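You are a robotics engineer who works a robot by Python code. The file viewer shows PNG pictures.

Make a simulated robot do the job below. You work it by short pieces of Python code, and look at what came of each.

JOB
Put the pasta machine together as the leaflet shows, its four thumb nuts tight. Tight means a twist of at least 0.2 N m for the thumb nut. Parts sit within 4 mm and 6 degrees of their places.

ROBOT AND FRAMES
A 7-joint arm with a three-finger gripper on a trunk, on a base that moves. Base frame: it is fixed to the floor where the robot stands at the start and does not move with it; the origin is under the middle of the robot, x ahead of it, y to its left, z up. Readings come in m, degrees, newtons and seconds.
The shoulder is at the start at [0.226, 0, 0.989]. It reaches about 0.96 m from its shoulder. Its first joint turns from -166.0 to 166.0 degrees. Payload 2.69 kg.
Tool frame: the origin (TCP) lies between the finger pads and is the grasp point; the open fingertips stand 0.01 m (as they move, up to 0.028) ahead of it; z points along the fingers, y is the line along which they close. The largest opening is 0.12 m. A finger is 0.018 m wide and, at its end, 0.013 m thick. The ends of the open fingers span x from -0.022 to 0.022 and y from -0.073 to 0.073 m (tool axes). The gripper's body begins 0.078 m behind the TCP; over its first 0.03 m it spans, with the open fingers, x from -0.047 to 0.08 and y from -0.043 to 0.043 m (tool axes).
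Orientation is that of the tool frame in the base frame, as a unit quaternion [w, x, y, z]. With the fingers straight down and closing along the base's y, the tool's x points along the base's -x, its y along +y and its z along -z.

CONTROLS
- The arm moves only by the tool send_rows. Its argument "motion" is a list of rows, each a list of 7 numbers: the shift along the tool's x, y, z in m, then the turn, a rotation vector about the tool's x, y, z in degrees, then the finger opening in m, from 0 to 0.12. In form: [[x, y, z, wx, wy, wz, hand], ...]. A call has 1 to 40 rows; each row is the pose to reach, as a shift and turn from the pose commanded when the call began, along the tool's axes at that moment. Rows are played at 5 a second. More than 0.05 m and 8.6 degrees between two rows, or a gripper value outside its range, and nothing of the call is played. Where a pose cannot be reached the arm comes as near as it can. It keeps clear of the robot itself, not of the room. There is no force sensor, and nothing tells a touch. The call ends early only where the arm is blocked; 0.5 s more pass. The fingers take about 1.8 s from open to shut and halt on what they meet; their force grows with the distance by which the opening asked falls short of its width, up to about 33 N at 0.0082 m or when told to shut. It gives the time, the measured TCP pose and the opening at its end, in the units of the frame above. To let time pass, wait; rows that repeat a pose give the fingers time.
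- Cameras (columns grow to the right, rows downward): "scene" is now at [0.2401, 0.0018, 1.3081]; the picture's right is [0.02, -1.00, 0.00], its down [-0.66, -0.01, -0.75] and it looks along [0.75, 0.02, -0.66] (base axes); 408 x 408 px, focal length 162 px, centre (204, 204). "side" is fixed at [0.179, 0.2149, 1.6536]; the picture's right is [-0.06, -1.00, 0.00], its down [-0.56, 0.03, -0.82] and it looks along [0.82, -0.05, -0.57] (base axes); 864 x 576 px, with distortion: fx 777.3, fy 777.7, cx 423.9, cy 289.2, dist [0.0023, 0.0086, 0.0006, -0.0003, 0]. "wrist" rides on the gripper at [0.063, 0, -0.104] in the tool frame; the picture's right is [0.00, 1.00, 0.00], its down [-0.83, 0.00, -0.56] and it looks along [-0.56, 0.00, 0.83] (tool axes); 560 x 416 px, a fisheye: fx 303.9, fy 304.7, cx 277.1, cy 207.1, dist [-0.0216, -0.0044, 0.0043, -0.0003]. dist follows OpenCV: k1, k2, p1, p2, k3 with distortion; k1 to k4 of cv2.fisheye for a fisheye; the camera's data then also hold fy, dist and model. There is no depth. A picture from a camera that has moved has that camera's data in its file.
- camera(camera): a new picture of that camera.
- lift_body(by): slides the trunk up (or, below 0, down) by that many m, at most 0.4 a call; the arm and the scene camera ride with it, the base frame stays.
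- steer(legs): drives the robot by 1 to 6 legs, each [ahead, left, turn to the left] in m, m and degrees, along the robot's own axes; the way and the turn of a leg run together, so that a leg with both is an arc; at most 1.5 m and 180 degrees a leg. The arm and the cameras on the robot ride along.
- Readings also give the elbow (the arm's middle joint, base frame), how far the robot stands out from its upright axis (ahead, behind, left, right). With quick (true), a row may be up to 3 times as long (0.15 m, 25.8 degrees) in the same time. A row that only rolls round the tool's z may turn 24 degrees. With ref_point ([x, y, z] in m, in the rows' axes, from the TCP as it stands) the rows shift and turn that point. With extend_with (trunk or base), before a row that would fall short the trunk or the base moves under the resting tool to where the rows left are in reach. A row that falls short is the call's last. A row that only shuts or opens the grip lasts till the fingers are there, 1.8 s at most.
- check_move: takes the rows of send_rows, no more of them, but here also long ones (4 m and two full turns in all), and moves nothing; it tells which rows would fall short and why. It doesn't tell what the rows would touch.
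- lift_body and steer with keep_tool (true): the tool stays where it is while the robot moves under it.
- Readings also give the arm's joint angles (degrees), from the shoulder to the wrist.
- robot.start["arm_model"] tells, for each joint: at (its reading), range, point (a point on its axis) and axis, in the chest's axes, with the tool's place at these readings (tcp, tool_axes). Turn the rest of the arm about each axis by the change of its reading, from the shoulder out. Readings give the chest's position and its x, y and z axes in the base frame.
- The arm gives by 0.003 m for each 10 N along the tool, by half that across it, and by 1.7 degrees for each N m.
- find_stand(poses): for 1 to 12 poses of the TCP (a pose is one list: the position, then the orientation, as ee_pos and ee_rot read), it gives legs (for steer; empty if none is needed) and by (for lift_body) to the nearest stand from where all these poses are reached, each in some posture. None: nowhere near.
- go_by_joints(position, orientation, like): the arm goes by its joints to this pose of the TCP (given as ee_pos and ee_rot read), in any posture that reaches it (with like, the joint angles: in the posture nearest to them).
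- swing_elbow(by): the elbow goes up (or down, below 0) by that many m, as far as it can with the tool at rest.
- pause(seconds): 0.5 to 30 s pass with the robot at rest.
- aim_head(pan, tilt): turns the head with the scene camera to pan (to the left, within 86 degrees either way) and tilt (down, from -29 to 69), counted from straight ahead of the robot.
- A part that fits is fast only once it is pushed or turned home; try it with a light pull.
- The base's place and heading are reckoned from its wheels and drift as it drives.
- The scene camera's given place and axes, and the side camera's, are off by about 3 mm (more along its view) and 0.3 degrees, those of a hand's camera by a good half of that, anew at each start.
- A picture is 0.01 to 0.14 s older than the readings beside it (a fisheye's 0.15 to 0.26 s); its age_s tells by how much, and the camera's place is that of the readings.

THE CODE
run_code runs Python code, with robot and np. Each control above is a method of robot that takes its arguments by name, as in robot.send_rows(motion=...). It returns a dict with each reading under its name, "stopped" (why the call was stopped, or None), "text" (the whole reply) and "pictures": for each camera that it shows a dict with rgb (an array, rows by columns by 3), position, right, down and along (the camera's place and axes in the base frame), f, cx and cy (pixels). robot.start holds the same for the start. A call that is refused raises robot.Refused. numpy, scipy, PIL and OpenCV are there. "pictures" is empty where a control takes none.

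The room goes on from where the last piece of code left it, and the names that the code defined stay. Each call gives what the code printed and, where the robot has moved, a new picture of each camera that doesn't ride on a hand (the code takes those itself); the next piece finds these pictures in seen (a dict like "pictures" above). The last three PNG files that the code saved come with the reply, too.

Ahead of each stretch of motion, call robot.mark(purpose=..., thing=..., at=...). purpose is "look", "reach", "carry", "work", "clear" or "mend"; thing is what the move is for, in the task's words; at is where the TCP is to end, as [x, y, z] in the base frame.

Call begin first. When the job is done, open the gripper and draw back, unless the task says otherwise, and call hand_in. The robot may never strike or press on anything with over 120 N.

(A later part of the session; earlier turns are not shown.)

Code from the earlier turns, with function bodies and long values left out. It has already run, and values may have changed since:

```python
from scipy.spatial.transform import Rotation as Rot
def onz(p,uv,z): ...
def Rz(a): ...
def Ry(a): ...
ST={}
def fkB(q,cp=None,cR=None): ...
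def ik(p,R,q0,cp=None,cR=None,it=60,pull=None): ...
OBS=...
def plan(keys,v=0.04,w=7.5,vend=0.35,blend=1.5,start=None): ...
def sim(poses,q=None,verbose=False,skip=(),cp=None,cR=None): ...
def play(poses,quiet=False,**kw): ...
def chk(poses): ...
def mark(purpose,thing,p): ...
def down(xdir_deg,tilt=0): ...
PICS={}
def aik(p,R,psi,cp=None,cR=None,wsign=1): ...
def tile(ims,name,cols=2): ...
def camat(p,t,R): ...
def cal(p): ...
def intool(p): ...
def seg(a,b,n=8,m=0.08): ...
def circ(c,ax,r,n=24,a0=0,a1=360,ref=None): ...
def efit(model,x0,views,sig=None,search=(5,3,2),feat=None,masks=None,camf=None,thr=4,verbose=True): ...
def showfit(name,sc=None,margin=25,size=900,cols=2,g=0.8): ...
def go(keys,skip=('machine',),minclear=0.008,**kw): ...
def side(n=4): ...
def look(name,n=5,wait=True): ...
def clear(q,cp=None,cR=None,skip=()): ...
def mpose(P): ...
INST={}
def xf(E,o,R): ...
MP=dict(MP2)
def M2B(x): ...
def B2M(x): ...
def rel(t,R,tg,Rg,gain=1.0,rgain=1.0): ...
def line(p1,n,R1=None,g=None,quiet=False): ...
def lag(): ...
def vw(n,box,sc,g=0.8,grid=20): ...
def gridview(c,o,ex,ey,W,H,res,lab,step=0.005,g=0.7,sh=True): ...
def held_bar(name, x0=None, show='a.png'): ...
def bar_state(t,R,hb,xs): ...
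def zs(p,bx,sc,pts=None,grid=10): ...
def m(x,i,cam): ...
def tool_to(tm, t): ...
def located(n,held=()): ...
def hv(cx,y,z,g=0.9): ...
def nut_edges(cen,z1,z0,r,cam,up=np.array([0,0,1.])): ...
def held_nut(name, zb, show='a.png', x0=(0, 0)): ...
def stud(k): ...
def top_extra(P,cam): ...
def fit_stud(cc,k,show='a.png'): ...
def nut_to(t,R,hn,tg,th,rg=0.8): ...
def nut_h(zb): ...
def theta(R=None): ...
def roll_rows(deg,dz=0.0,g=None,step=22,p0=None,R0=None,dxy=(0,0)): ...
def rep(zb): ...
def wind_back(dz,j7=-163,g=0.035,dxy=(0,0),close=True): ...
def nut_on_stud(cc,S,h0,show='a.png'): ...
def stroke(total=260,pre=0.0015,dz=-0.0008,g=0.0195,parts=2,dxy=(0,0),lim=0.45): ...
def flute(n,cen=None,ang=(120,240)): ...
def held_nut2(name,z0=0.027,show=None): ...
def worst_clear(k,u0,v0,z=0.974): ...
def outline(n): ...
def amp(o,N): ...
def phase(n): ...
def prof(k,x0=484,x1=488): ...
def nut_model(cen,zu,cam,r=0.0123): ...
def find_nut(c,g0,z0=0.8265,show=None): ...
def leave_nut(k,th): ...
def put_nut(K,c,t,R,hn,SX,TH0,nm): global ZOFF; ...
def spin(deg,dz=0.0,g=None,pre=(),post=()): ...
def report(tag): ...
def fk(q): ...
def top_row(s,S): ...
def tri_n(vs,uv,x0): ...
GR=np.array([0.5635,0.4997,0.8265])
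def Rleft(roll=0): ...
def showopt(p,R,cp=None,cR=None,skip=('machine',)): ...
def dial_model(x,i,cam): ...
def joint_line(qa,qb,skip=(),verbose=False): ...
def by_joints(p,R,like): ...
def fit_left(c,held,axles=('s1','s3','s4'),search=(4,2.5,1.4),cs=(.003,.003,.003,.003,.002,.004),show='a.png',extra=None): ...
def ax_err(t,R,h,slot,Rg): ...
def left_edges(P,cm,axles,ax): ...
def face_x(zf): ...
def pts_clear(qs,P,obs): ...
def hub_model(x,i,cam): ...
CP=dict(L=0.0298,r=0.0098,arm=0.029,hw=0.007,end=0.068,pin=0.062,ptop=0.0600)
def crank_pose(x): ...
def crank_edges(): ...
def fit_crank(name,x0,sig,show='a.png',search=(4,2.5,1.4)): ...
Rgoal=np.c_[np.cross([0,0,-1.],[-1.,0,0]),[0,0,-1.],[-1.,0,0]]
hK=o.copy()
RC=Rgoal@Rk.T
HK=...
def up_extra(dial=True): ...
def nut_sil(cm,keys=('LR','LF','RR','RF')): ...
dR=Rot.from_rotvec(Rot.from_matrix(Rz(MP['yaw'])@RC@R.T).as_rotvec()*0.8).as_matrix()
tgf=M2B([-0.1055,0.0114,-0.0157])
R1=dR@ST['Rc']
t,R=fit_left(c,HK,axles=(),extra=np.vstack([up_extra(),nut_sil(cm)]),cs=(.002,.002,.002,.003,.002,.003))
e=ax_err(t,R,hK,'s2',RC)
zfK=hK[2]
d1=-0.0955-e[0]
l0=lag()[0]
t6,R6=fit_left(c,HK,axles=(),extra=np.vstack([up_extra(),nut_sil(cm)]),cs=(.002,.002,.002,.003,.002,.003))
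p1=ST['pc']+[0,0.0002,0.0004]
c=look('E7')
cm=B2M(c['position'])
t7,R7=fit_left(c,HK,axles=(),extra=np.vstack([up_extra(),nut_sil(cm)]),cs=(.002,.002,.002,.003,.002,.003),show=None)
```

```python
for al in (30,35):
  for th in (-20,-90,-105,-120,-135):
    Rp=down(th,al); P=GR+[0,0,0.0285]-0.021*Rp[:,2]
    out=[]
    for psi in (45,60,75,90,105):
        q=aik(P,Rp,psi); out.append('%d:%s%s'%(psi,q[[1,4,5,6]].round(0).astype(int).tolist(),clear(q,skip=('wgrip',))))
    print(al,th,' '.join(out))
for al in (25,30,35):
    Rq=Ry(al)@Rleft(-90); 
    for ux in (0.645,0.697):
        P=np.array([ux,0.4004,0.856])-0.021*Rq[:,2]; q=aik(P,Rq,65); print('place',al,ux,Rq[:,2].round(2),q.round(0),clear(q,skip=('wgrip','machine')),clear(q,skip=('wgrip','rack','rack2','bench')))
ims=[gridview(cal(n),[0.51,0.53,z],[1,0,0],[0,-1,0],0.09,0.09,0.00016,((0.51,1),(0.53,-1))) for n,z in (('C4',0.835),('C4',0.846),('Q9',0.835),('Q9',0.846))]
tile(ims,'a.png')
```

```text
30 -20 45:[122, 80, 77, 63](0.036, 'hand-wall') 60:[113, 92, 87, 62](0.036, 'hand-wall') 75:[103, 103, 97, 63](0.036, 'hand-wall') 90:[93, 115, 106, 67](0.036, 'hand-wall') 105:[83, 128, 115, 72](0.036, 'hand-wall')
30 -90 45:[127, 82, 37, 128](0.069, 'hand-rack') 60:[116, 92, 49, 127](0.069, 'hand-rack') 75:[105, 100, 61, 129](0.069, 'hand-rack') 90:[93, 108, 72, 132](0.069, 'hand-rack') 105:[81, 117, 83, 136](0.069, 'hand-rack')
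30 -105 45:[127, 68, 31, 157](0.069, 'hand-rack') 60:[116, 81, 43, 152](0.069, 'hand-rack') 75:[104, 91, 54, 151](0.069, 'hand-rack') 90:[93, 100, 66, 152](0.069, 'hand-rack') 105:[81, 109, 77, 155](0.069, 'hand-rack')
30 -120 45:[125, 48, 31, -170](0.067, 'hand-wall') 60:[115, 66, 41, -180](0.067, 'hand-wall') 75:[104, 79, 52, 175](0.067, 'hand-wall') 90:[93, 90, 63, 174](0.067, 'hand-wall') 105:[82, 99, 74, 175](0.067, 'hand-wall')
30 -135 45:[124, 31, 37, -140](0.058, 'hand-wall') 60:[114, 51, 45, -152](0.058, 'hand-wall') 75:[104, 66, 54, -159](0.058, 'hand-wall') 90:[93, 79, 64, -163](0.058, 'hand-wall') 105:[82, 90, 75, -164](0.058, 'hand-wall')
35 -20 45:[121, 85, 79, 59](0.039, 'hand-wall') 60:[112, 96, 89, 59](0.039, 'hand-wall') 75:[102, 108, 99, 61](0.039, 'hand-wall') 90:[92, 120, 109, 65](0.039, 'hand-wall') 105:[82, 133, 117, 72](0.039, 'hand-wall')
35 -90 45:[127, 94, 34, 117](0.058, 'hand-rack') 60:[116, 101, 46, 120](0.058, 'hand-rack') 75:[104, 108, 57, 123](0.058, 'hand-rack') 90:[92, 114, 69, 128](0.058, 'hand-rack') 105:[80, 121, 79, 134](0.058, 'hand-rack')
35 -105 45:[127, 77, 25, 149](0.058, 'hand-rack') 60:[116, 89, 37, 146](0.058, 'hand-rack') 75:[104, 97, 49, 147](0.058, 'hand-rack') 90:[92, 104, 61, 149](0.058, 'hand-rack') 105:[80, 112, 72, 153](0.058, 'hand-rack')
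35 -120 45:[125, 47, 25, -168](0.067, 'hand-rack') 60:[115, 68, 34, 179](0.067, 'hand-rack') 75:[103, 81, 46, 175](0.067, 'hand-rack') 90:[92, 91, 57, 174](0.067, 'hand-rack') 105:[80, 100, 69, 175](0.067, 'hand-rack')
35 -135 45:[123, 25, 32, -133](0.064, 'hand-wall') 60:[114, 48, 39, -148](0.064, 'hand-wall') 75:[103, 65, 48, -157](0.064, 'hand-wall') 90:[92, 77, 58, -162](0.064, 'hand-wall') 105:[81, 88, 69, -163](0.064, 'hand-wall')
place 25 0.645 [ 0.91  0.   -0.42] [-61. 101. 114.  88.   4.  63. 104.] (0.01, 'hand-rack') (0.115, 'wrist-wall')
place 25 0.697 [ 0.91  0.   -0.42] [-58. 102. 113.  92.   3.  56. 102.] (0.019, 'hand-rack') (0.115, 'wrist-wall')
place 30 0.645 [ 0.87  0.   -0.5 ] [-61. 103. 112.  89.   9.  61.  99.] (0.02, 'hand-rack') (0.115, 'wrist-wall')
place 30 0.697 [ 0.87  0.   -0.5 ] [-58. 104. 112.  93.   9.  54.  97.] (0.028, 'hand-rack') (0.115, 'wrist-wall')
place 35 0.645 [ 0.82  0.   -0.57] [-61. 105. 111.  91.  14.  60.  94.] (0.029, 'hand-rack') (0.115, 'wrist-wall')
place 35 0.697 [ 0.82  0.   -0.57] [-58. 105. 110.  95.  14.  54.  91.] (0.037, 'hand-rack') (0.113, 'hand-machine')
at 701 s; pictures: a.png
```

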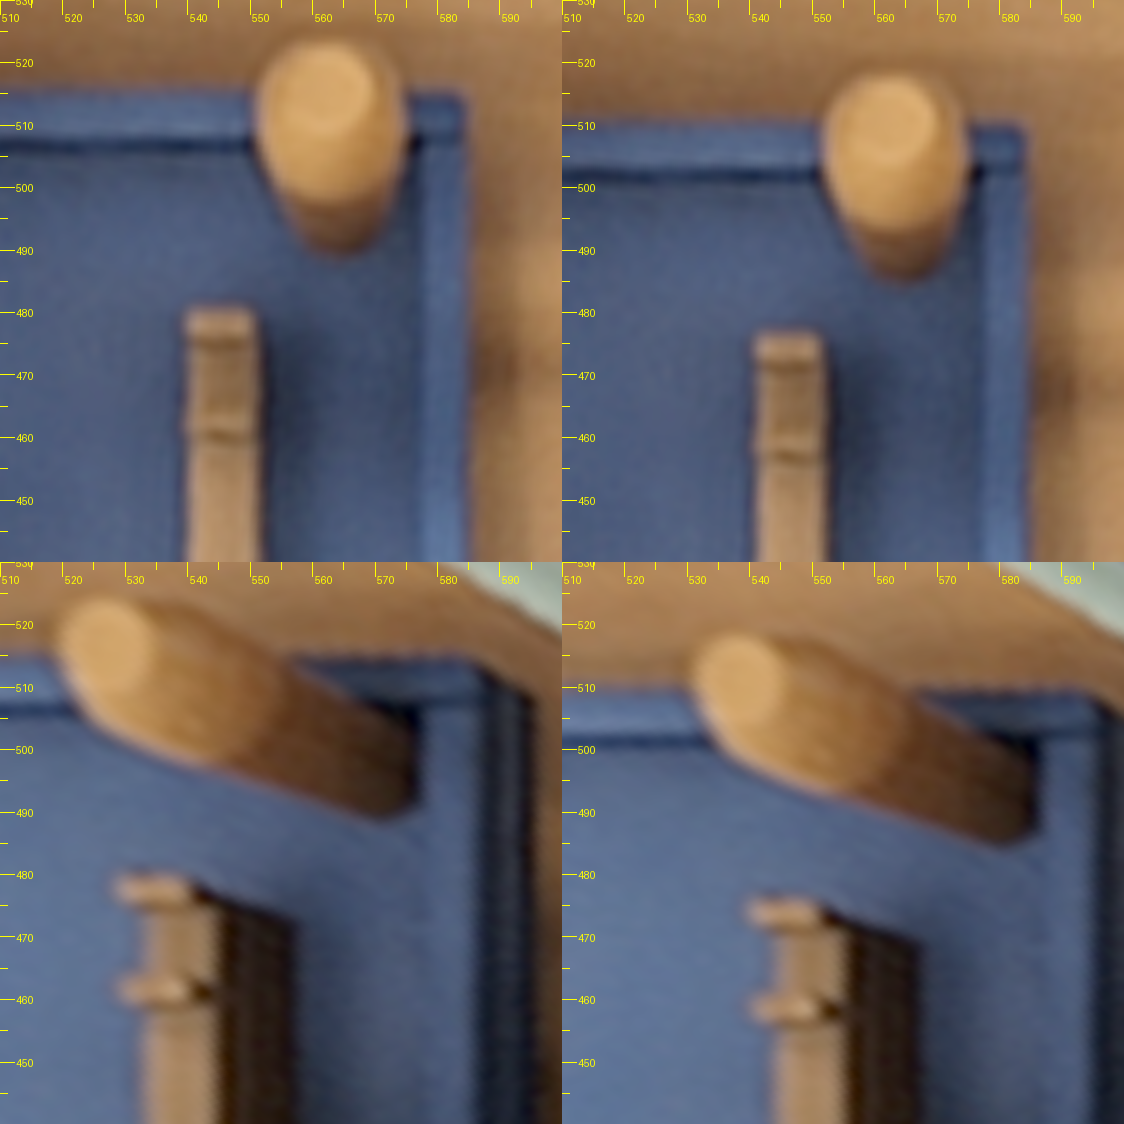

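```python
OBS['rack']=(np.array([0.546,0.387,0.8365]),np.eye(3),np.array([0.006,0.09,0.0105]))
AL=32; THG=-110; RG=down(THG,AL); ZG=0.021; HG=0.0295
PG=GR+[0,0,HG]-ZG*RG[:,2]; PGh=PG-0.045*RG[:,2]; print(PG,PGh)
OB4=dict(OBS); OB4['crank']=(np.array([0.722,0.4004,0.89]),np.eye(3),np.array([0.003,0.01,0.04])); OB4['cpin']=(np.array([0.71,0.4004,0.856]),np.eye(3),np.array([0.016,0.004,0.004])); OB4.pop('machine')
def fingers(w):
    P=[]
    for z_ in np.linspace(0.028,-0.05,9):
        for y_ in (w/2,w/2+0.014):
            P+=[[x_,y_,z_] for x_ in (-0.022,-0.013,-0.004,0.004,0.013,0.022)]+[[x_,-y_,z_] for x_ in (-0.009,0,0.009)]
    return np.array(P)
def simqs(ps,q=None):
    q=ST['q'] if q is None else q; qs=[]
    for p,R,g in ps: q,e=ik(p,R,q); qs.append(q)
    return qs
p1=ST['pc'].copy()
ps=[(p1+[-0.003,0,0],ST['Rc'],0.0),(p1+[-0.005,0,0],ST['Rc'],0.0),(p1+[-0.005,0,0],ST['Rc'],0.029)]
half=ST['Rc']@Rot.from_rotvec(Rot.from_matrix(ST['Rc'].T@RG).as_rotvec()*0.55).as_matrix()
ps+=plan([(p1+[-0.035,0,0.002],None,0.029,0.6),([0.60,0.43,0.945],half,0.029),(PGh+[0,0,0.006],RG,0.029),(PGh,RG,0.029,0.5)],blend=1.0,start=ps[-1])
print(len(ps),sim(ps,verbose=True,skip=('machine',))); qs=simqs(ps); print(pts_clear(qs[5:],fingers(0.029),OB4)); print(chk(ps))
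qg,_=ik(PG,RG,qs[-1]); print(qg.round(0),[pts_clear([qg],fingers(w),{k:OB4[k]}) for w in (0.029,0.018) for k in ('rack','wall')])
```

```text
[0.5597 0.4892 0.8738] [0.5515 0.4668 0.912 ]
0 [0.708 0.399 0.918] [-59.  92. 110.  91. -13.  61.  99.] 0.0 (0.031, 'hand-rack') [0.33 0.09 1.04]
1 [0.706 0.399 0.918] [-59.  92. 110.  91. -13.  61.  99.] 0.0 (0.031, 'hand-rack') [0.33 0.09 1.04]
2 [0.706 0.399 0.918] [-59.  92. 110.  91. -13.  61.  99.] 0.0 (0.031, 'hand-rack') [0.33 0.09 1.04]
3 [0.701 0.399 0.918] [-59.  92. 110.  91. -13.  62.  99.] 0.0 (0.031, 'hand-rack') [0.33 0.09 1.04]
4 [0.681 0.4   0.92 ] [-60.  93. 110.  89. -13.  65.  99.] 0.0 (0.028, 'hand-rack') [0.32 0.08 1.04]
5 [0.67  0.402 0.922] [-59.  94. 110.  86. -10.  69. 100.] 0.0 (0.03, 'hand-rack') [0.33 0.09 1.05]
6 [0.664 0.404 0.924] [-58.  95. 109.  83.  -7.  72. 103.] 0.0 (0.04, 'hand-rack') [0.33 0.1  1.06]
7 [0.658 0.407 0.926] [-56.  97. 109.  80.  -4.  76. 106.] 0.0 (0.048, 'hand-rack') [0.34 0.1  1.07]
8 [0.651 0.409 0.928] [-55.  98. 108.  77.  -0.  78. 110.] 0.0 (0.055, 'hand-wgrip') [0.35 0.11 1.08]
9 [0.645 0.412 0.93 ] [-54. 100. 108.  75.   3.  80. 113.] 0.0 (0.056, 'wrist-wall') [0.35 0.11 1.09]
10 [0.639 0.414 0.932] [-53. 101. 107.  74.   6.  82. 117.] 0.0 (0.049, 'wrist-wall') [0.36 0.12 1.1 ]
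11 [0.632 0.417 0.934] [-52. 103. 107.  72.  10.  83. 121.] 0.0 (0.044, 'wrist-wall') [0.36 0.12 1.11]
12 [0.626 0.42  0.936] [-51. 105. 107.  72.  13.  84. 125.] 0.0 (0.042, 'wrist-wall') [0.37 0.12 1.12]
13 [0.619 0.422 0.939] [-51. 106. 106.  72.  17.  84. 129.] 0.0 (0.041, 'wrist-wall') [0.37 0.12 1.13]
14 [0.613 0.425 0.941] [-51. 108. 106.  73.  20.  83. 133.] 0.0 (0.043, 'wrist-wall') [0.37 0.12 1.14]
15 [0.606 0.427 0.943] [-51. 110. 105.  74.  24.  82. 137.] 0.0 (0.047, 'wrist-wall') [0.38 0.12 1.15]
16 [0.6   0.43  0.944] [-52. 112. 104.  75.  27.  80. 141.] 0.0 (0.054, 'wrist-wall') [0.38 0.11 1.16]
17 [0.595 0.434 0.942] [-53. 113. 104.  78.  31.  78. 145.] 0.0 (0.061, 'wrist-wall') [0.38 0.11 1.17]
18 [0.59  0.438 0.939] [-54. 114. 103.  80.  34.  75. 149.] 0.0 (0.069, 'wrist-wall') [0.37 0.1  1.18]
19 [0.585 0.442 0.937] [-55. 116. 103.  83.  38.  71. 152.] 0.0 (0.075, 'hand-wall') [0.37 0.09 1.19]
20 [0.58  0.445 0.934] [-56. 117. 103.  86.  42.  67. 155.] 0.0 (0.078, 'hand-wall') [0.37 0.09 1.19]
21 [0.575 0.449 0.931] [-58. 118. 102.  90.  46.  63. 157.] 0.0 (0.081, 'hand-wall') [0.37 0.08 1.2 ]
22 [0.57  0.453 0.928] [-59. 119. 102.  93.  50.  58. 160.] 0.0 (0.083, 'hand-wall') [0.37 0.07 1.21]
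23 [0.565 0.456 0.926] [-61. 120. 102.  97.  54.  53. 162.] 0.0 (0.086, 'hand-wall') [0.36 0.06 1.21]
24 [0.56  0.46  0.923] [-62. 121. 103. 100.  59.  48. 163.] 0.0 (0.089, 'hand-wall') [0.36 0.05 1.22]
25 [0.555 0.464 0.92 ] [-64. 122. 104. 103.  65.  42. 164.] 0.0 (0.093, 'hand-wall') [0.36 0.04 1.22]
26 [0.552 0.467 0.915] [-64. 123. 105. 106.  69.  38. 164.] 0.0 (0.096, 'hand-wall') [0.36 0.04 1.23]
27 [0.552 0.467 0.912] [-64. 123. 105. 106.  70.  38. 163.] 0.0 (0.096, 'hand-wall') [0.36 0.04 1.23]
28 (array([-64.1818, 122.9975, 105.406 , 105.8779,  69.6092,  37.55  , 163.3789]), np.float64(0.0), (0.028, 'hand-rack', 4))
(0.02, 'crank', 0)
every row is in reach
[-58. 120. 111. 102.  74.  35. 161.] [(0.009, 'rack', 0), (0.035, 'wall', 0), (0.007, 'rack', 0), (0.036, 'wall', 0)]
at 701 s; pictures: scene, side
```

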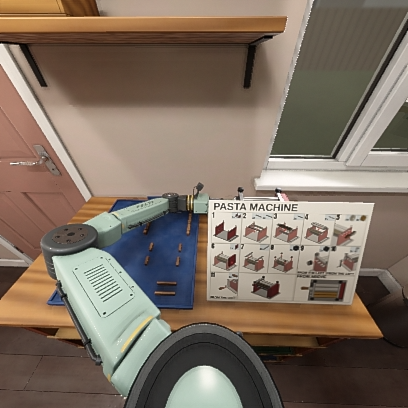

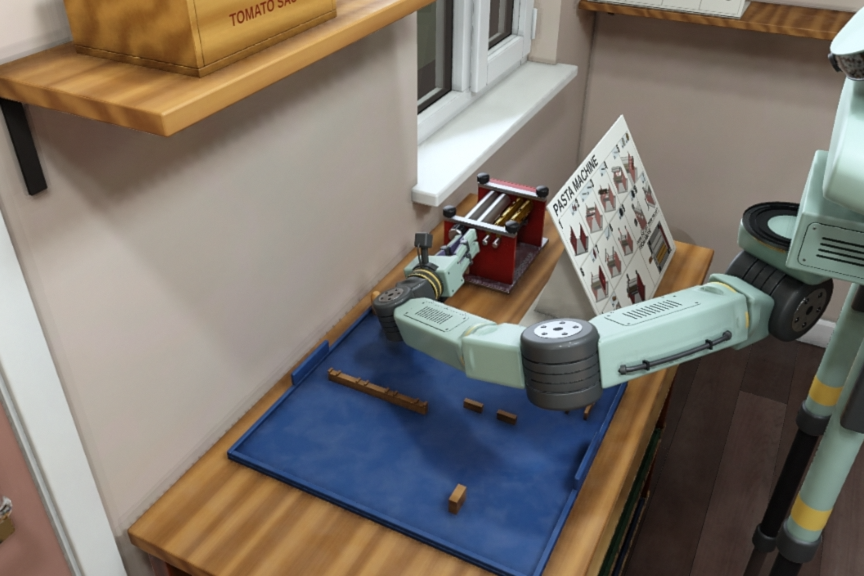

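```python
ps=[(p1+[-0.003,0,0],ST['Rc'],0.0),(p1+[-0.005,0,0],ST['Rc'],0.0),(p1+[-0.005,0,0],ST['Rc'],0.029)]
ps+=plan([(p1+[-0.028,0,0.001],None,0.029),(p1+[-0.06,0,0.02],None,0.029)],v=0.02,blend=1.0,start=ps[-1])
qa=simqs(ps)[-1]; qb=aik(PGh,RG,76); qs=[qa+f*(qb-qa) for f in np.linspace(0,1,31)]
print(sim(ps,skip=('machine',)),qb.round(0),joint_line(qa,qb),pts_clear(qs,fingers(0.029),OB4))
for q in qs[::5]: t_,R_,pts,_=fkB(q); print(t_.round(3),R_[:,2].round(2),clear(q))
mark('clear','crank',ps[-1][0]); play(ps)
c=look('E8',wait=False); cm=B2M(c['position'])
t,R=fit_left(c,[],axles=(),extra=np.vstack([up_extra(),nut_sil(cm)]),cs=(.002,.002,.002,.003,.002,.003),show='a.png'); cE8=camat(PICS['E8'],t,R)
vw('E8',(170,70,380,290),5).save('b.png')
```

```text
(array([-62.6183,  94.4492, 109.6567,  87.4167, -13.4902,  68.7276,  96.7724]), np.float64(0.0), (0.029, 'hand-rack', 4)) [-67. 106.  91. 106.  86.  54. 158.] ((0.033, 'hand-rack', np.float64(0.25)), np.float64(0.86)) (-0.006, 'bench', 17)
[0.651 0.399 0.938] [1. 0. 0.] (0.04, 'hand-rack')
[0.656 0.38  0.908] [ 0.96 -0.07 -0.26] (0.036, 'hand-rack')
[0.645 0.375 0.881] [ 0.86 -0.07 -0.51] (0.033, 'hand-rack')
[0.625 0.383 0.863] [ 0.71 -0.   -0.71] (0.041, 'hand-rack')
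[0.598 0.404 0.861] [ 0.52  0.13 -0.84] (0.06, 'hand-rack')
[0.572 0.434 0.877] [ 0.34  0.3  -0.89] (0.084, 'hand-rack')
[0.552 0.467 0.912] [ 0.18  0.5  -0.85] (0.096, 'hand-wall')
t 703.0 p [0.6502 0.3979 0.9407] err mm [-0.4 -1.5  2.9] deg [0.05 0.21 0.14] w 0.0287 q [-63.1  94.4 109.2  87.9 -13.1  68.4  96.3] elbow [0.317 0.068 1.054] chest z 1.039
E8 tool [0.6506 0.3981 0.9403] vs cmd mm [-0.  -1.3  2.4] deg [0.02 0.17 0.28] w 0.0287
left fit: n 85 corr mm [ 0.9  1.2 -3.2] deg [-0.09  0.09 -0.34] tool in frame [-0.1861  0.0103  0.0029]
at 703 s; pictures: scene, side, a.png, b.png
```

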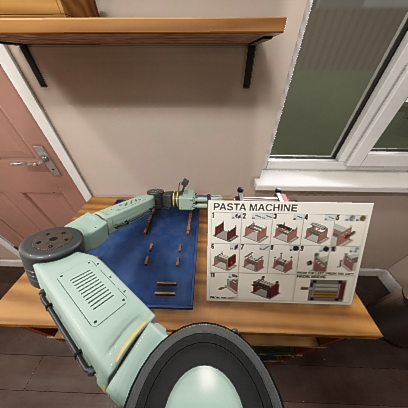

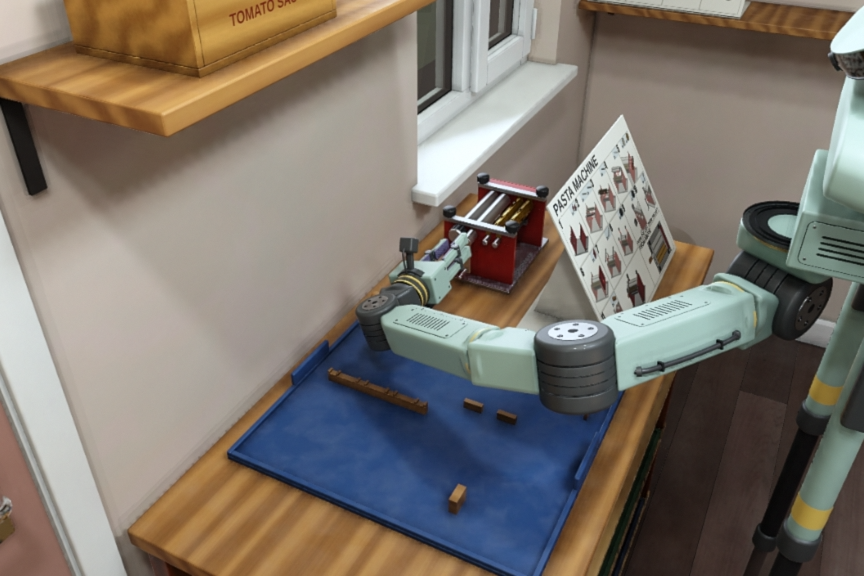

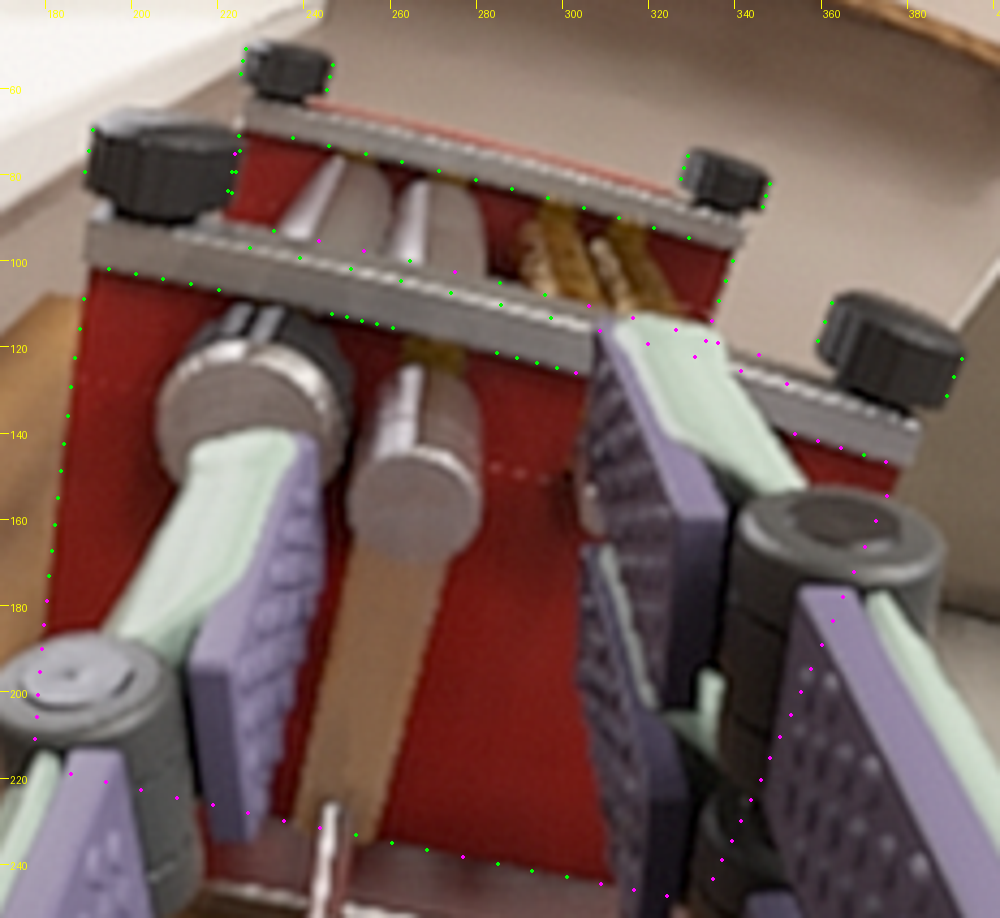

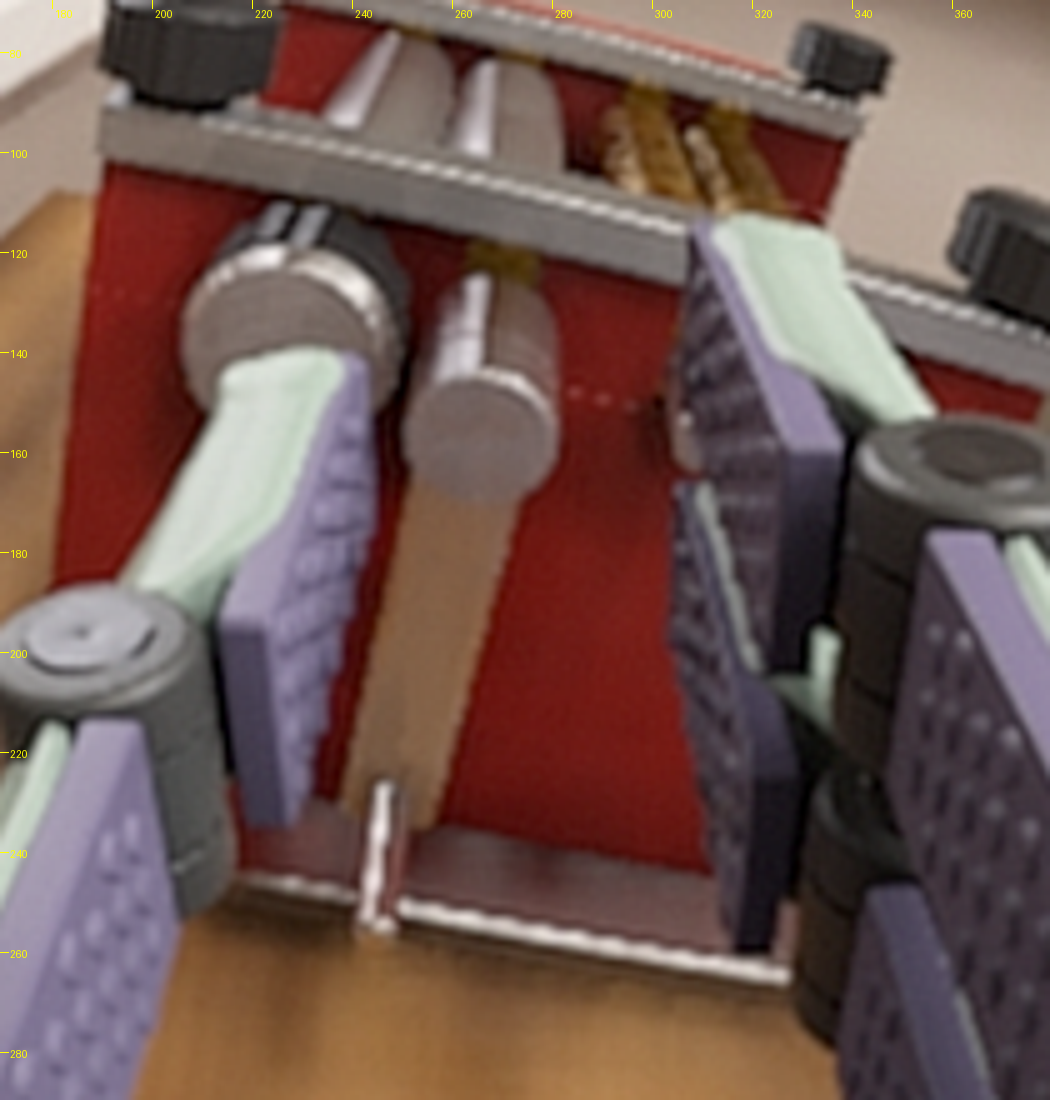

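```python
def crank_in_frame(x):   # hub face centre x[:3] in the frame; rotation x[3:6] about frame axes
    R=Rot.from_rotvec(x[3:6]).as_matrix()@Rgoal; o_,R_=mpose(MP); return o_+R_@x[:3],R_@R
def fit_hung(views,x0,sig=(.001,.001,.001,.05,.08,.03),show='a.png',edges=None,search=(4,2.5,1.4)):
    E=crank_edges() if edges is None else edges
    x=efit(lambda x,i,cam:xf(E,*crank_in_frame(x)),x0,views,list(sig),search=search,masks=[None]*len(views),verbose=False)
    o,R=crank_in_frame(x); print('face',(x[:3]*1000).round(1),'rot deg',np.degrees(x[3:]).round(2),'pin tip',B2M(o+R@[0,CP['pin'],CP['ptop']]).round(4),'pin foot',B2M(o+R@[0,CP['pin'],CP['arm']]).round(4))
    if show: showfit(show,margin=14,size=900,g=0.7)
    return x
xc=fit_hung([cE8],[-0.0835,0.0115,-0.016,0,np.radians(-3),0])
p1=ST['pc'].copy(); qa=ST['q']; keys=[]
for f,z in ((0.25,0.945),(0.5,0.945),(0.75,0.935)):
    t_,R_,_,_=fkB(qa+f*(qb-qa)); P=p1+f*(PGh-p1); P[2]=z; keys.append((P,R_,0.029))
keys+=[(PGh,RG,0.029)]
ps=plan(keys,blend=1.5,w=8); print(len(ps),sim(ps,verbose=True,skip=('machine',))); qs=simqs(ps); print(pts_clear(qs,fingers(0.029),OB4)); print(chk(ps))
```

```text
face [-83.8  11.6 -15.4] rot deg [-0.49 -3.44  1.18] pin tip [-0.1399  0.0098 -0.0809] pin foot [-0.109   0.0105 -0.0791]
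0 [0.65  0.4   0.938] [-63.  94. 109.  87. -13.  69.  97.] 0.0 (0.041, 'hand-rack') [0.32 0.07 1.05]
1 [0.647 0.402 0.939] [-62.  95. 109.  86. -11.  70.  98.] 0.0 (0.046, 'hand-rack') [0.32 0.07 1.06]
2 [0.642 0.405 0.94 ] [-61.  97. 108.  84.  -7.  71. 102.] 0.0 (0.055, 'hand-rack') [0.32 0.08 1.07]
3 [0.637 0.409 0.942] [-60.  99. 108.  82.  -4.  73. 105.] 0.0 (0.065, 'hand-rack') [0.33 0.08 1.08]
4 [0.632 0.412 0.943] [-59. 101. 107.  81.  -0.  73. 109.] 0.0 (0.074, 'hand-rack') [0.33 0.09 1.1 ]
5 [0.627 0.416 0.944] [-59. 103. 106.  81.   3.  73. 113.] 0.0 (0.08, 'hand-wgrip') [0.34 0.09 1.11]
6 [0.622 0.419 0.945] [-58. 104. 106.  80.   7.  74. 117.] 0.0 (0.078, 'wrist-wall') [0.34 0.09 1.12]
7 [0.617 0.422 0.945] [-58. 106. 105.  80.  11.  74. 121.] 0.0 (0.076, 'wrist-wall') [0.34 0.09 1.13]
8 [0.612 0.426 0.945] [-58. 107. 105.  80.  14.  73. 125.] 0.0 (0.076, 'wrist-wall') [0.35 0.09 1.14]
9 [0.607 0.429 0.945] [-58. 109. 104.  81.  18.  72. 129.] 0.0 (0.078, 'wrist-wall') [0.35 0.09 1.15]
10 [0.602 0.432 0.945] [-58. 110. 104.  82.  21.  70. 133.] 0.0 (0.081, 'wrist-wall') [0.35 0.09 1.16]
11 [0.598 0.435 0.944] [-58. 112. 103.  83.  25.  69. 137.] 0.0 (0.082, 'hand-wall') [0.35 0.08 1.16]
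12 [0.593 0.439 0.942] [-58. 113. 103.  84.  28.  67. 141.] 0.0 (0.081, 'hand-wall') [0.35 0.08 1.17]
13 [0.588 0.442 0.94 ] [-59. 114. 103.  86.  32.  65. 145.] 0.0 (0.081, 'hand-wall') [0.36 0.08 1.18]
14 [0.583 0.445 0.938] [-60. 115. 102.  88.  36.  62. 149.] 0.0 (0.081, 'hand-wall') [0.36 0.07 1.19]
15 [0.578 0.449 0.936] [-61. 117. 102.  91.  40.  59. 152.] 0.0 (0.083, 'hand-wall') [0.36 0.07 1.19]
16 [0.573 0.452 0.932] [-61. 118. 102.  93.  44.  56. 156.] 0.0 (0.086, 'hand-wall') [0.36 0.06 1.2 ]
17 [0.569 0.455 0.928] [-62. 119. 103.  96.  49.  52. 159.] 0.0 (0.088, 'hand-wall') [0.36 0.06 1.21]
18 [0.564 0.458 0.923] [-62. 120. 103.  99.  53.  48. 161.] 0.0 (0.089, 'hand-wall') [0.36 0.05 1.21]
19 [0.559 0.462 0.919] [-63. 122. 104. 101.  58.  44. 163.] 0.0 (0.091, 'hand-wall') [0.36 0.05 1.22]
20 [0.555 0.465 0.915] [-63. 123. 106. 104.  64.  39. 164.] 0.0 (0.094, 'hand-wall') [0.36 0.04 1.23]
21 [0.552 0.467 0.912] [-64. 124. 107. 106.  68.  37. 164.] 0.0 (0.096, 'hand-wall') [0.36 0.04 1.23]
22 [0.552 0.467 0.912] [-64. 124. 107. 106.  68.  36. 164.] 0.0 (0.096, 'hand-wall') [0.36 0.04 1.23]
23 (array([-63.732 , 124.    , 106.6752, 105.9101,  68.3761,  36.2957, 163.9529]), np.float64(0.0), (0.041, 'hand-rack', 0))
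(0.022, 'wgrip', 22)
every row is in reach
at 703 s; pictures: scene, side, a.png
```

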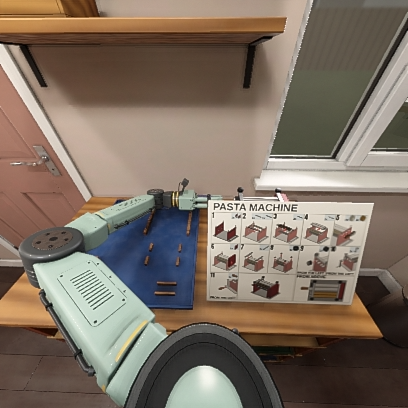

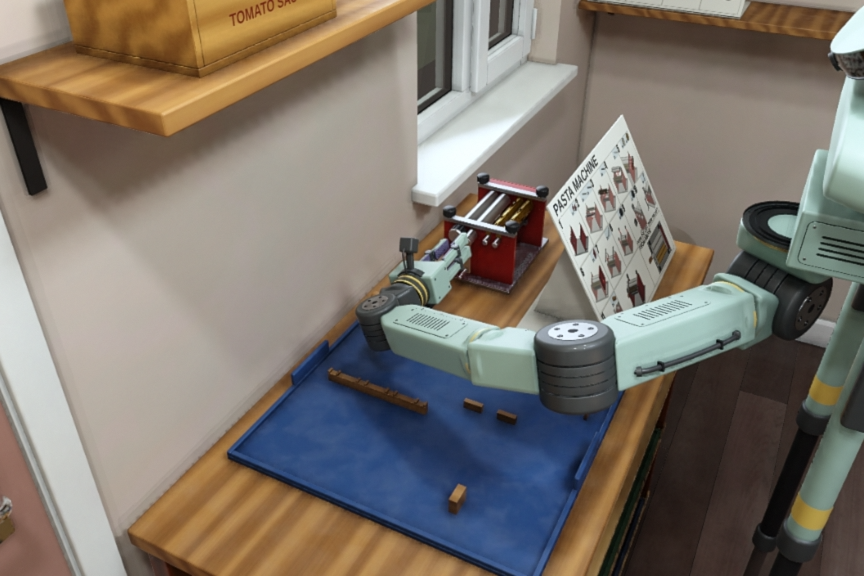

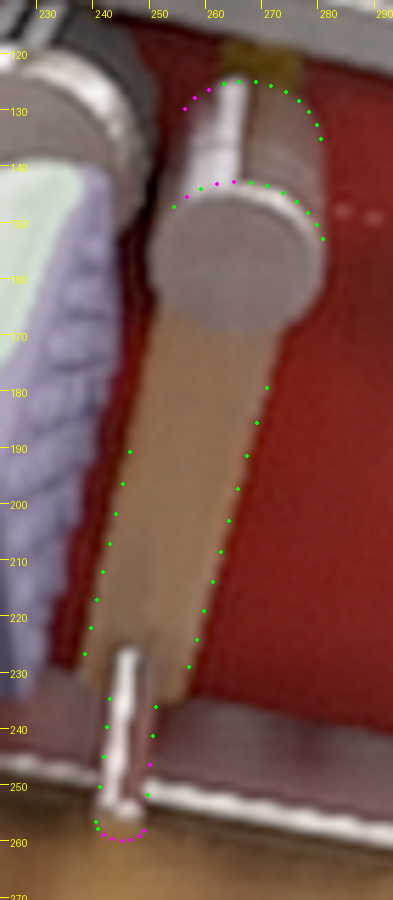

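```python
INST['crank']=('cyl',[-0.1135,0.0115,-0.017],[-0.0835,0.0115,-0.016],0.01)
mark('reach','wooden grip',PG)
if play(ps):
    c=look('W1'); vw('W1',(150,20,400,270),4).save('a.png')
    s=side(8); PICS['S_c']=s; vw(s,(425,200,525,300),10).save('b.png')
```

```text
t 708.0 p [0.5514 0.466  0.9153] err mm [-0.1 -0.8  3.3] deg [-0.16 -0.08 -0.02] w 0.0287 q [-67.  108.2  92.6 105.6  83.7  52.4 159.2] elbow [0.32  0.043 1.147] chest z 1.039
W1 tool [0.551  0.4669 0.9146] vs cmd mm [-0.5  0.1  2.7] deg [-0.09 -0.2  -0.21] w 0.0287
at 709 s; pictures: scene, side, a.png, b.png
```

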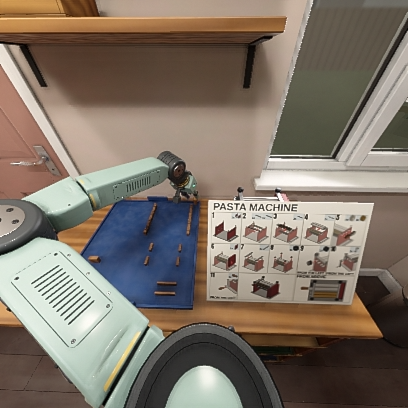

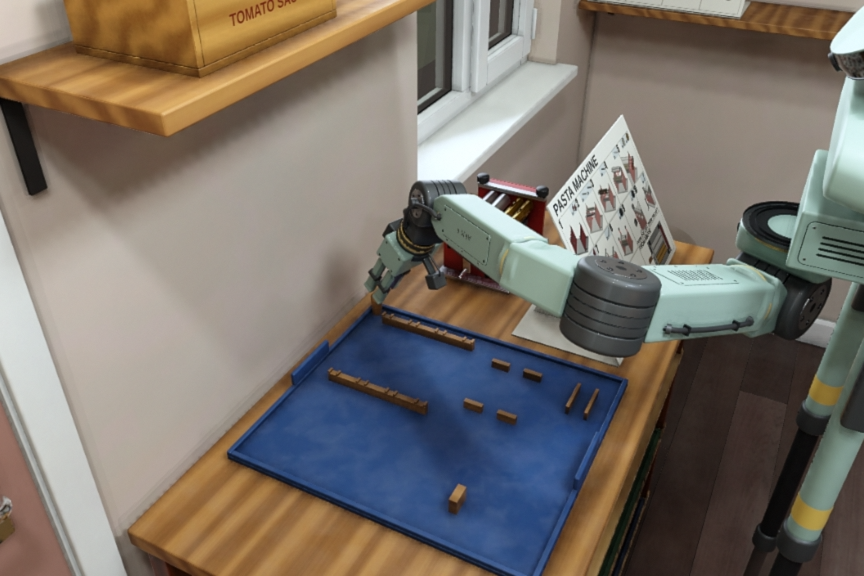

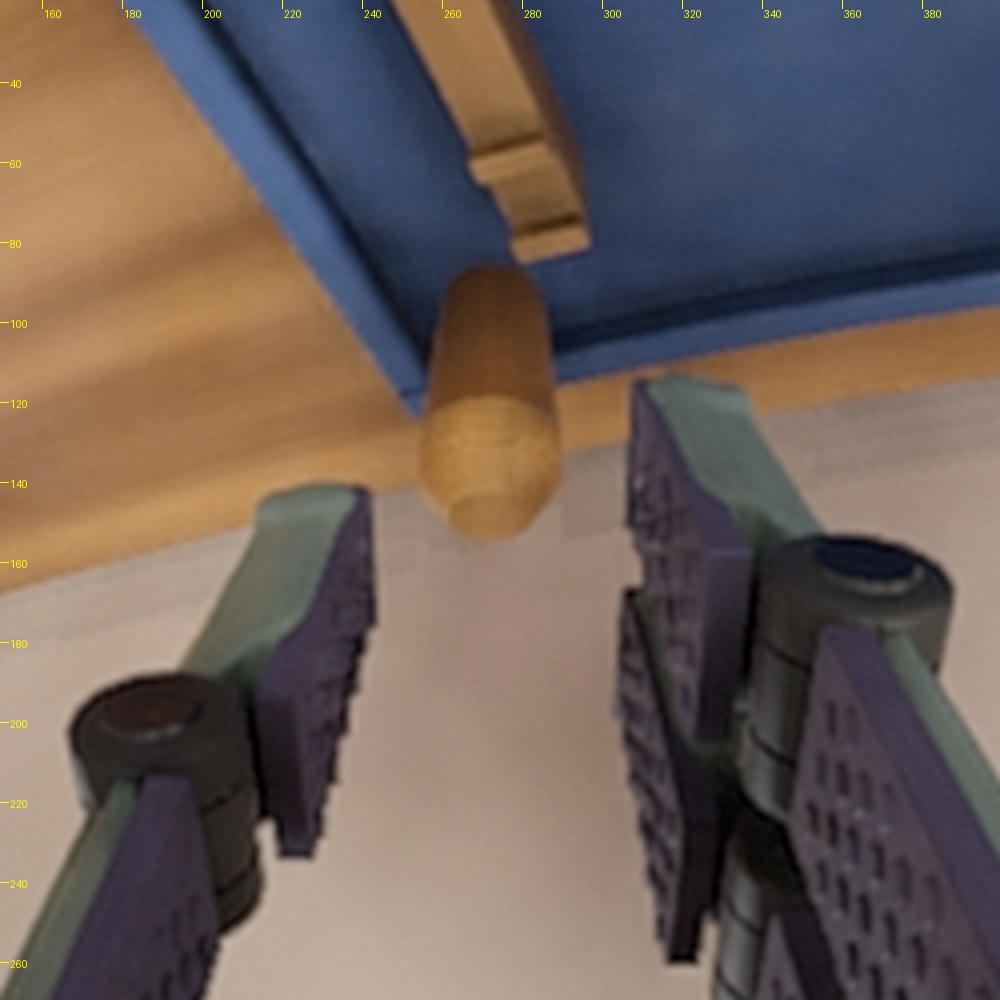

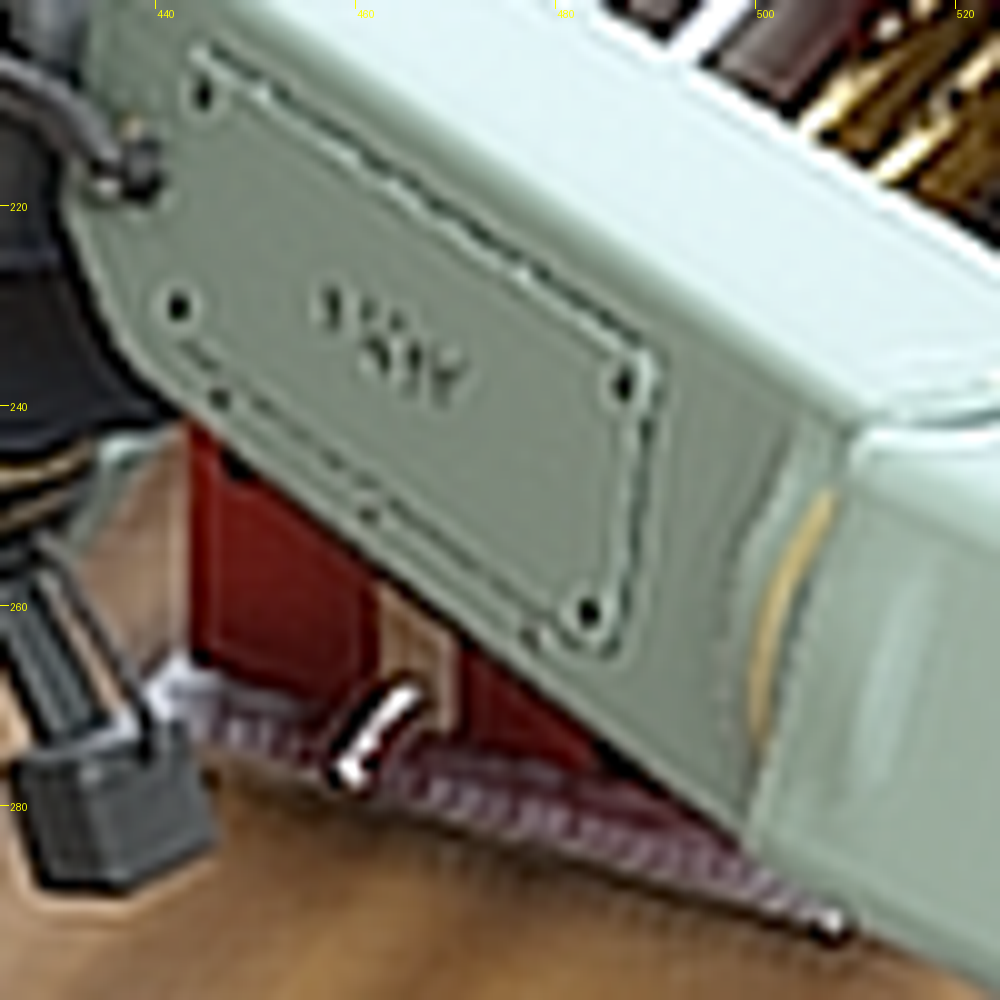

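```python
def cone_sil(o,a,z0,r0,z1,r1,cam,n=6,m=0.12):
    d=cam-o; h=d@a; e=d-h*a; D=np.linalg.norm(e); e1=e/D; e2=np.cross(a,e1); k=(r1-r0)/(z1-z0)
    cs=np.clip((r0+k*(h-z0))/D,-0.999,0.999); sn=np.sqrt(1-cs*cs)
    return np.vstack([seg(o+z0*a+r0*(cs*e1+s_*sn*e2),o+z1*a+r1*(cs*e1+s_*sn*e2),n,m) for s_ in (1,-1)])
def grip_edges(o,a,W,cam,top=True):
    r0,z1,r1,z2,r2,z3,r3=W; d=cam-o; d=d-a*(d@a)
    E=[circ(o,a,r0,9,-65,65,ref=d),cone_sil(o,a,0,r0,z1,r1,cam,8),circ(o+z1*a,a,r1,9,-60,60,ref=d),cone_sil(o,a,z1,r1,z2,r2,cam,4)]
    if top: E.append(circ(o+z3*a,a,r3,9,125,235,ref=d))
    if top: E.append(circ(o+z3*a,a,r3,7,-50,50,ref=d))
    return np.vstack(E)
vs=[c,cal('Q8'),cal('Q9'),cal('Q10'),cal('C4')]; g0=onz(c,(271.8,148.5),0.869); print(g0)
W0=[0.007,0.026,0.0095,0.038,0.0088,0.0425,0.0056]
x0=W0+[g0[0],g0[1]]+[0.5634,0.4997]*4
xg=efit(lambda x,i,cam:grip_edges(np.r_[x[7+2*i:9+2*i],0.8265],np.array([0,0,1.]),x[:7],cam),x0,vs,[.001,.003,.001,.001,.001,.002,.001]+[.003]*10,search=(3,2,1.3),masks=[None]*5,thr=3); showfit('a.png',margin=8,size=480,cols=3)
```

```text
[0.5654 0.5013 0.869 ]
n 277 med px 0.22 x [0.0078 0.0308 0.0107 0.0381 0.0103 0.0437 0.0062 0.5647 0.4996 0.5632 0.4994 0.5635 0.4992 0.5646 0.4995 0.564  0.4995] sd [0.0001 0.0003 0.0001 0.001  0.0001 0.0002 0.0001 0.0001 0.0002 0.0002 0.0001 0.0002 0.0001 0.0002 0.0001 0.0001 0.0002]
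at 709 s; pictures: a.png
```

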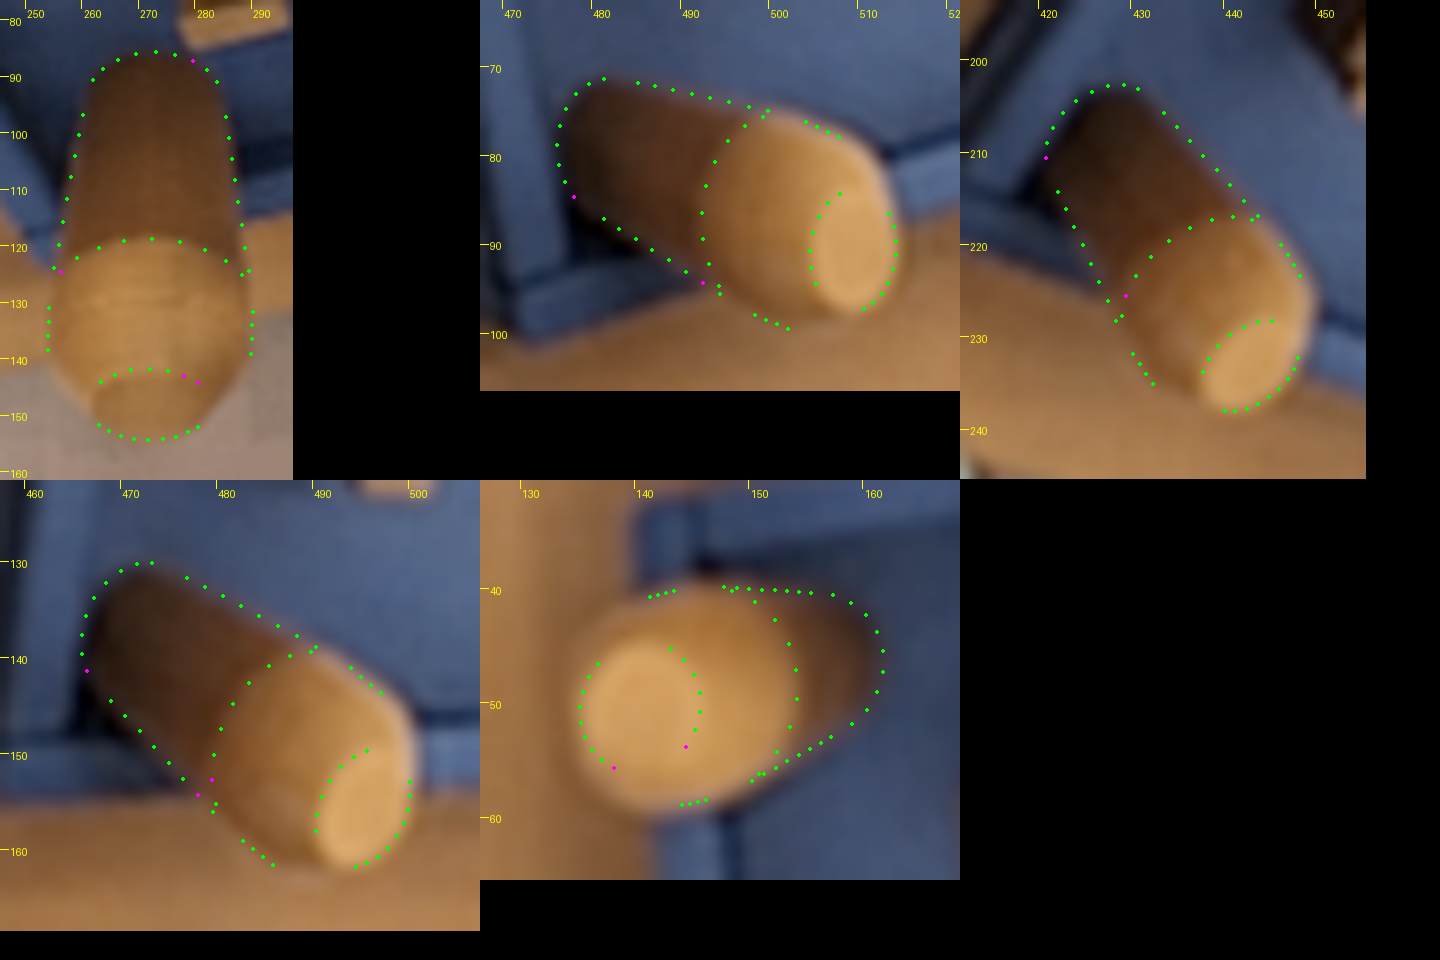

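```python
WP=xg[:7].copy(); GX=np.r_[xg[7:9],0.8265]; HG=0.031; ZG=0.0202
PG=GX+[0,0,HG]-ZG*RG[:,2]; p1,R1=rel(c['t'],c['Rt'],PG,RG)
ps=plan([(p1-0.024*RG[:,2],R1,0.0315),(p1,R1,0.0315,0.6)],v=0.02,blend=1.0); qs=simqs(ps)
print(chk(ps),pts_clear(qs,fingers(0.0315),{k:OB4[k] for k in ('rack','wall')}))
play(ps); c2=look('W2',wait=False)
def grip_pose(x):   # belly centre x[:3] in the tool, x[3] lean about y, x[4] lean out of the xz plane; a points from foot to top
    a=-np.array([np.sin(x[3])*np.cos(x[4]),np.sin(x[4]),np.cos(x[3])*np.cos(x[4])]); return x[:3]-WP[1]*a,a
def fit_grip(name,x0,sig,show='a.png',search=(4,2.5,1.3),mask=None):
    x=efit(lambda x,i,cam:grip_edges(*grip_pose(x),WP,cam),x0,[intool(name)],sig,search=search,masks=[mask],thr=3,verbose=False)
    o,a=grip_pose(x); print('belly',(x[:3]*1000).round(2),'lean',np.degrees(x[3:]).round(2),'foot',(o*1000).round(2))
    if show: showfit(show,margin=22,size=900,g=0.7)
    return x
aT=c2['Rt'].T@[0,0,-1.]; b0=c2['Rt'].T@(GX+[0,0,WP[1]]-c2['t']); print('expected belly',(b0*1000).round(1))
xw=fit_grip('W2',[*b0,np.arctan2(aT[0],aT[2]),np.arcsin(aT[1])],[.003,.003,.003,.004,.004])
```

```text
every row is in reach (0.008, 'rack', 4)
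t 709.8 p [0.5611 0.488  0.8758] err mm [-0.4 -1.5  3.8] deg [0.1  0.06 0.16] w 0.0309 q [-62.2 105.7  97.4 102.8  89.1  49.7 156.2] elbow [0.329 0.067 1.131] chest z 1.039
W2 tool [0.5611 0.4886 0.8755] vs cmd mm [-0.5 -0.9  3.6] deg [0.33 0.13 0.07] w 0.0309
expected belly [-0.1  0.2 21.6]
belly [ 0.76  0.54 21.25] lean [32.35 -0.37] foot [17.24  0.34 47.27]
at 710 s; pictures: scene, side, a.png
```

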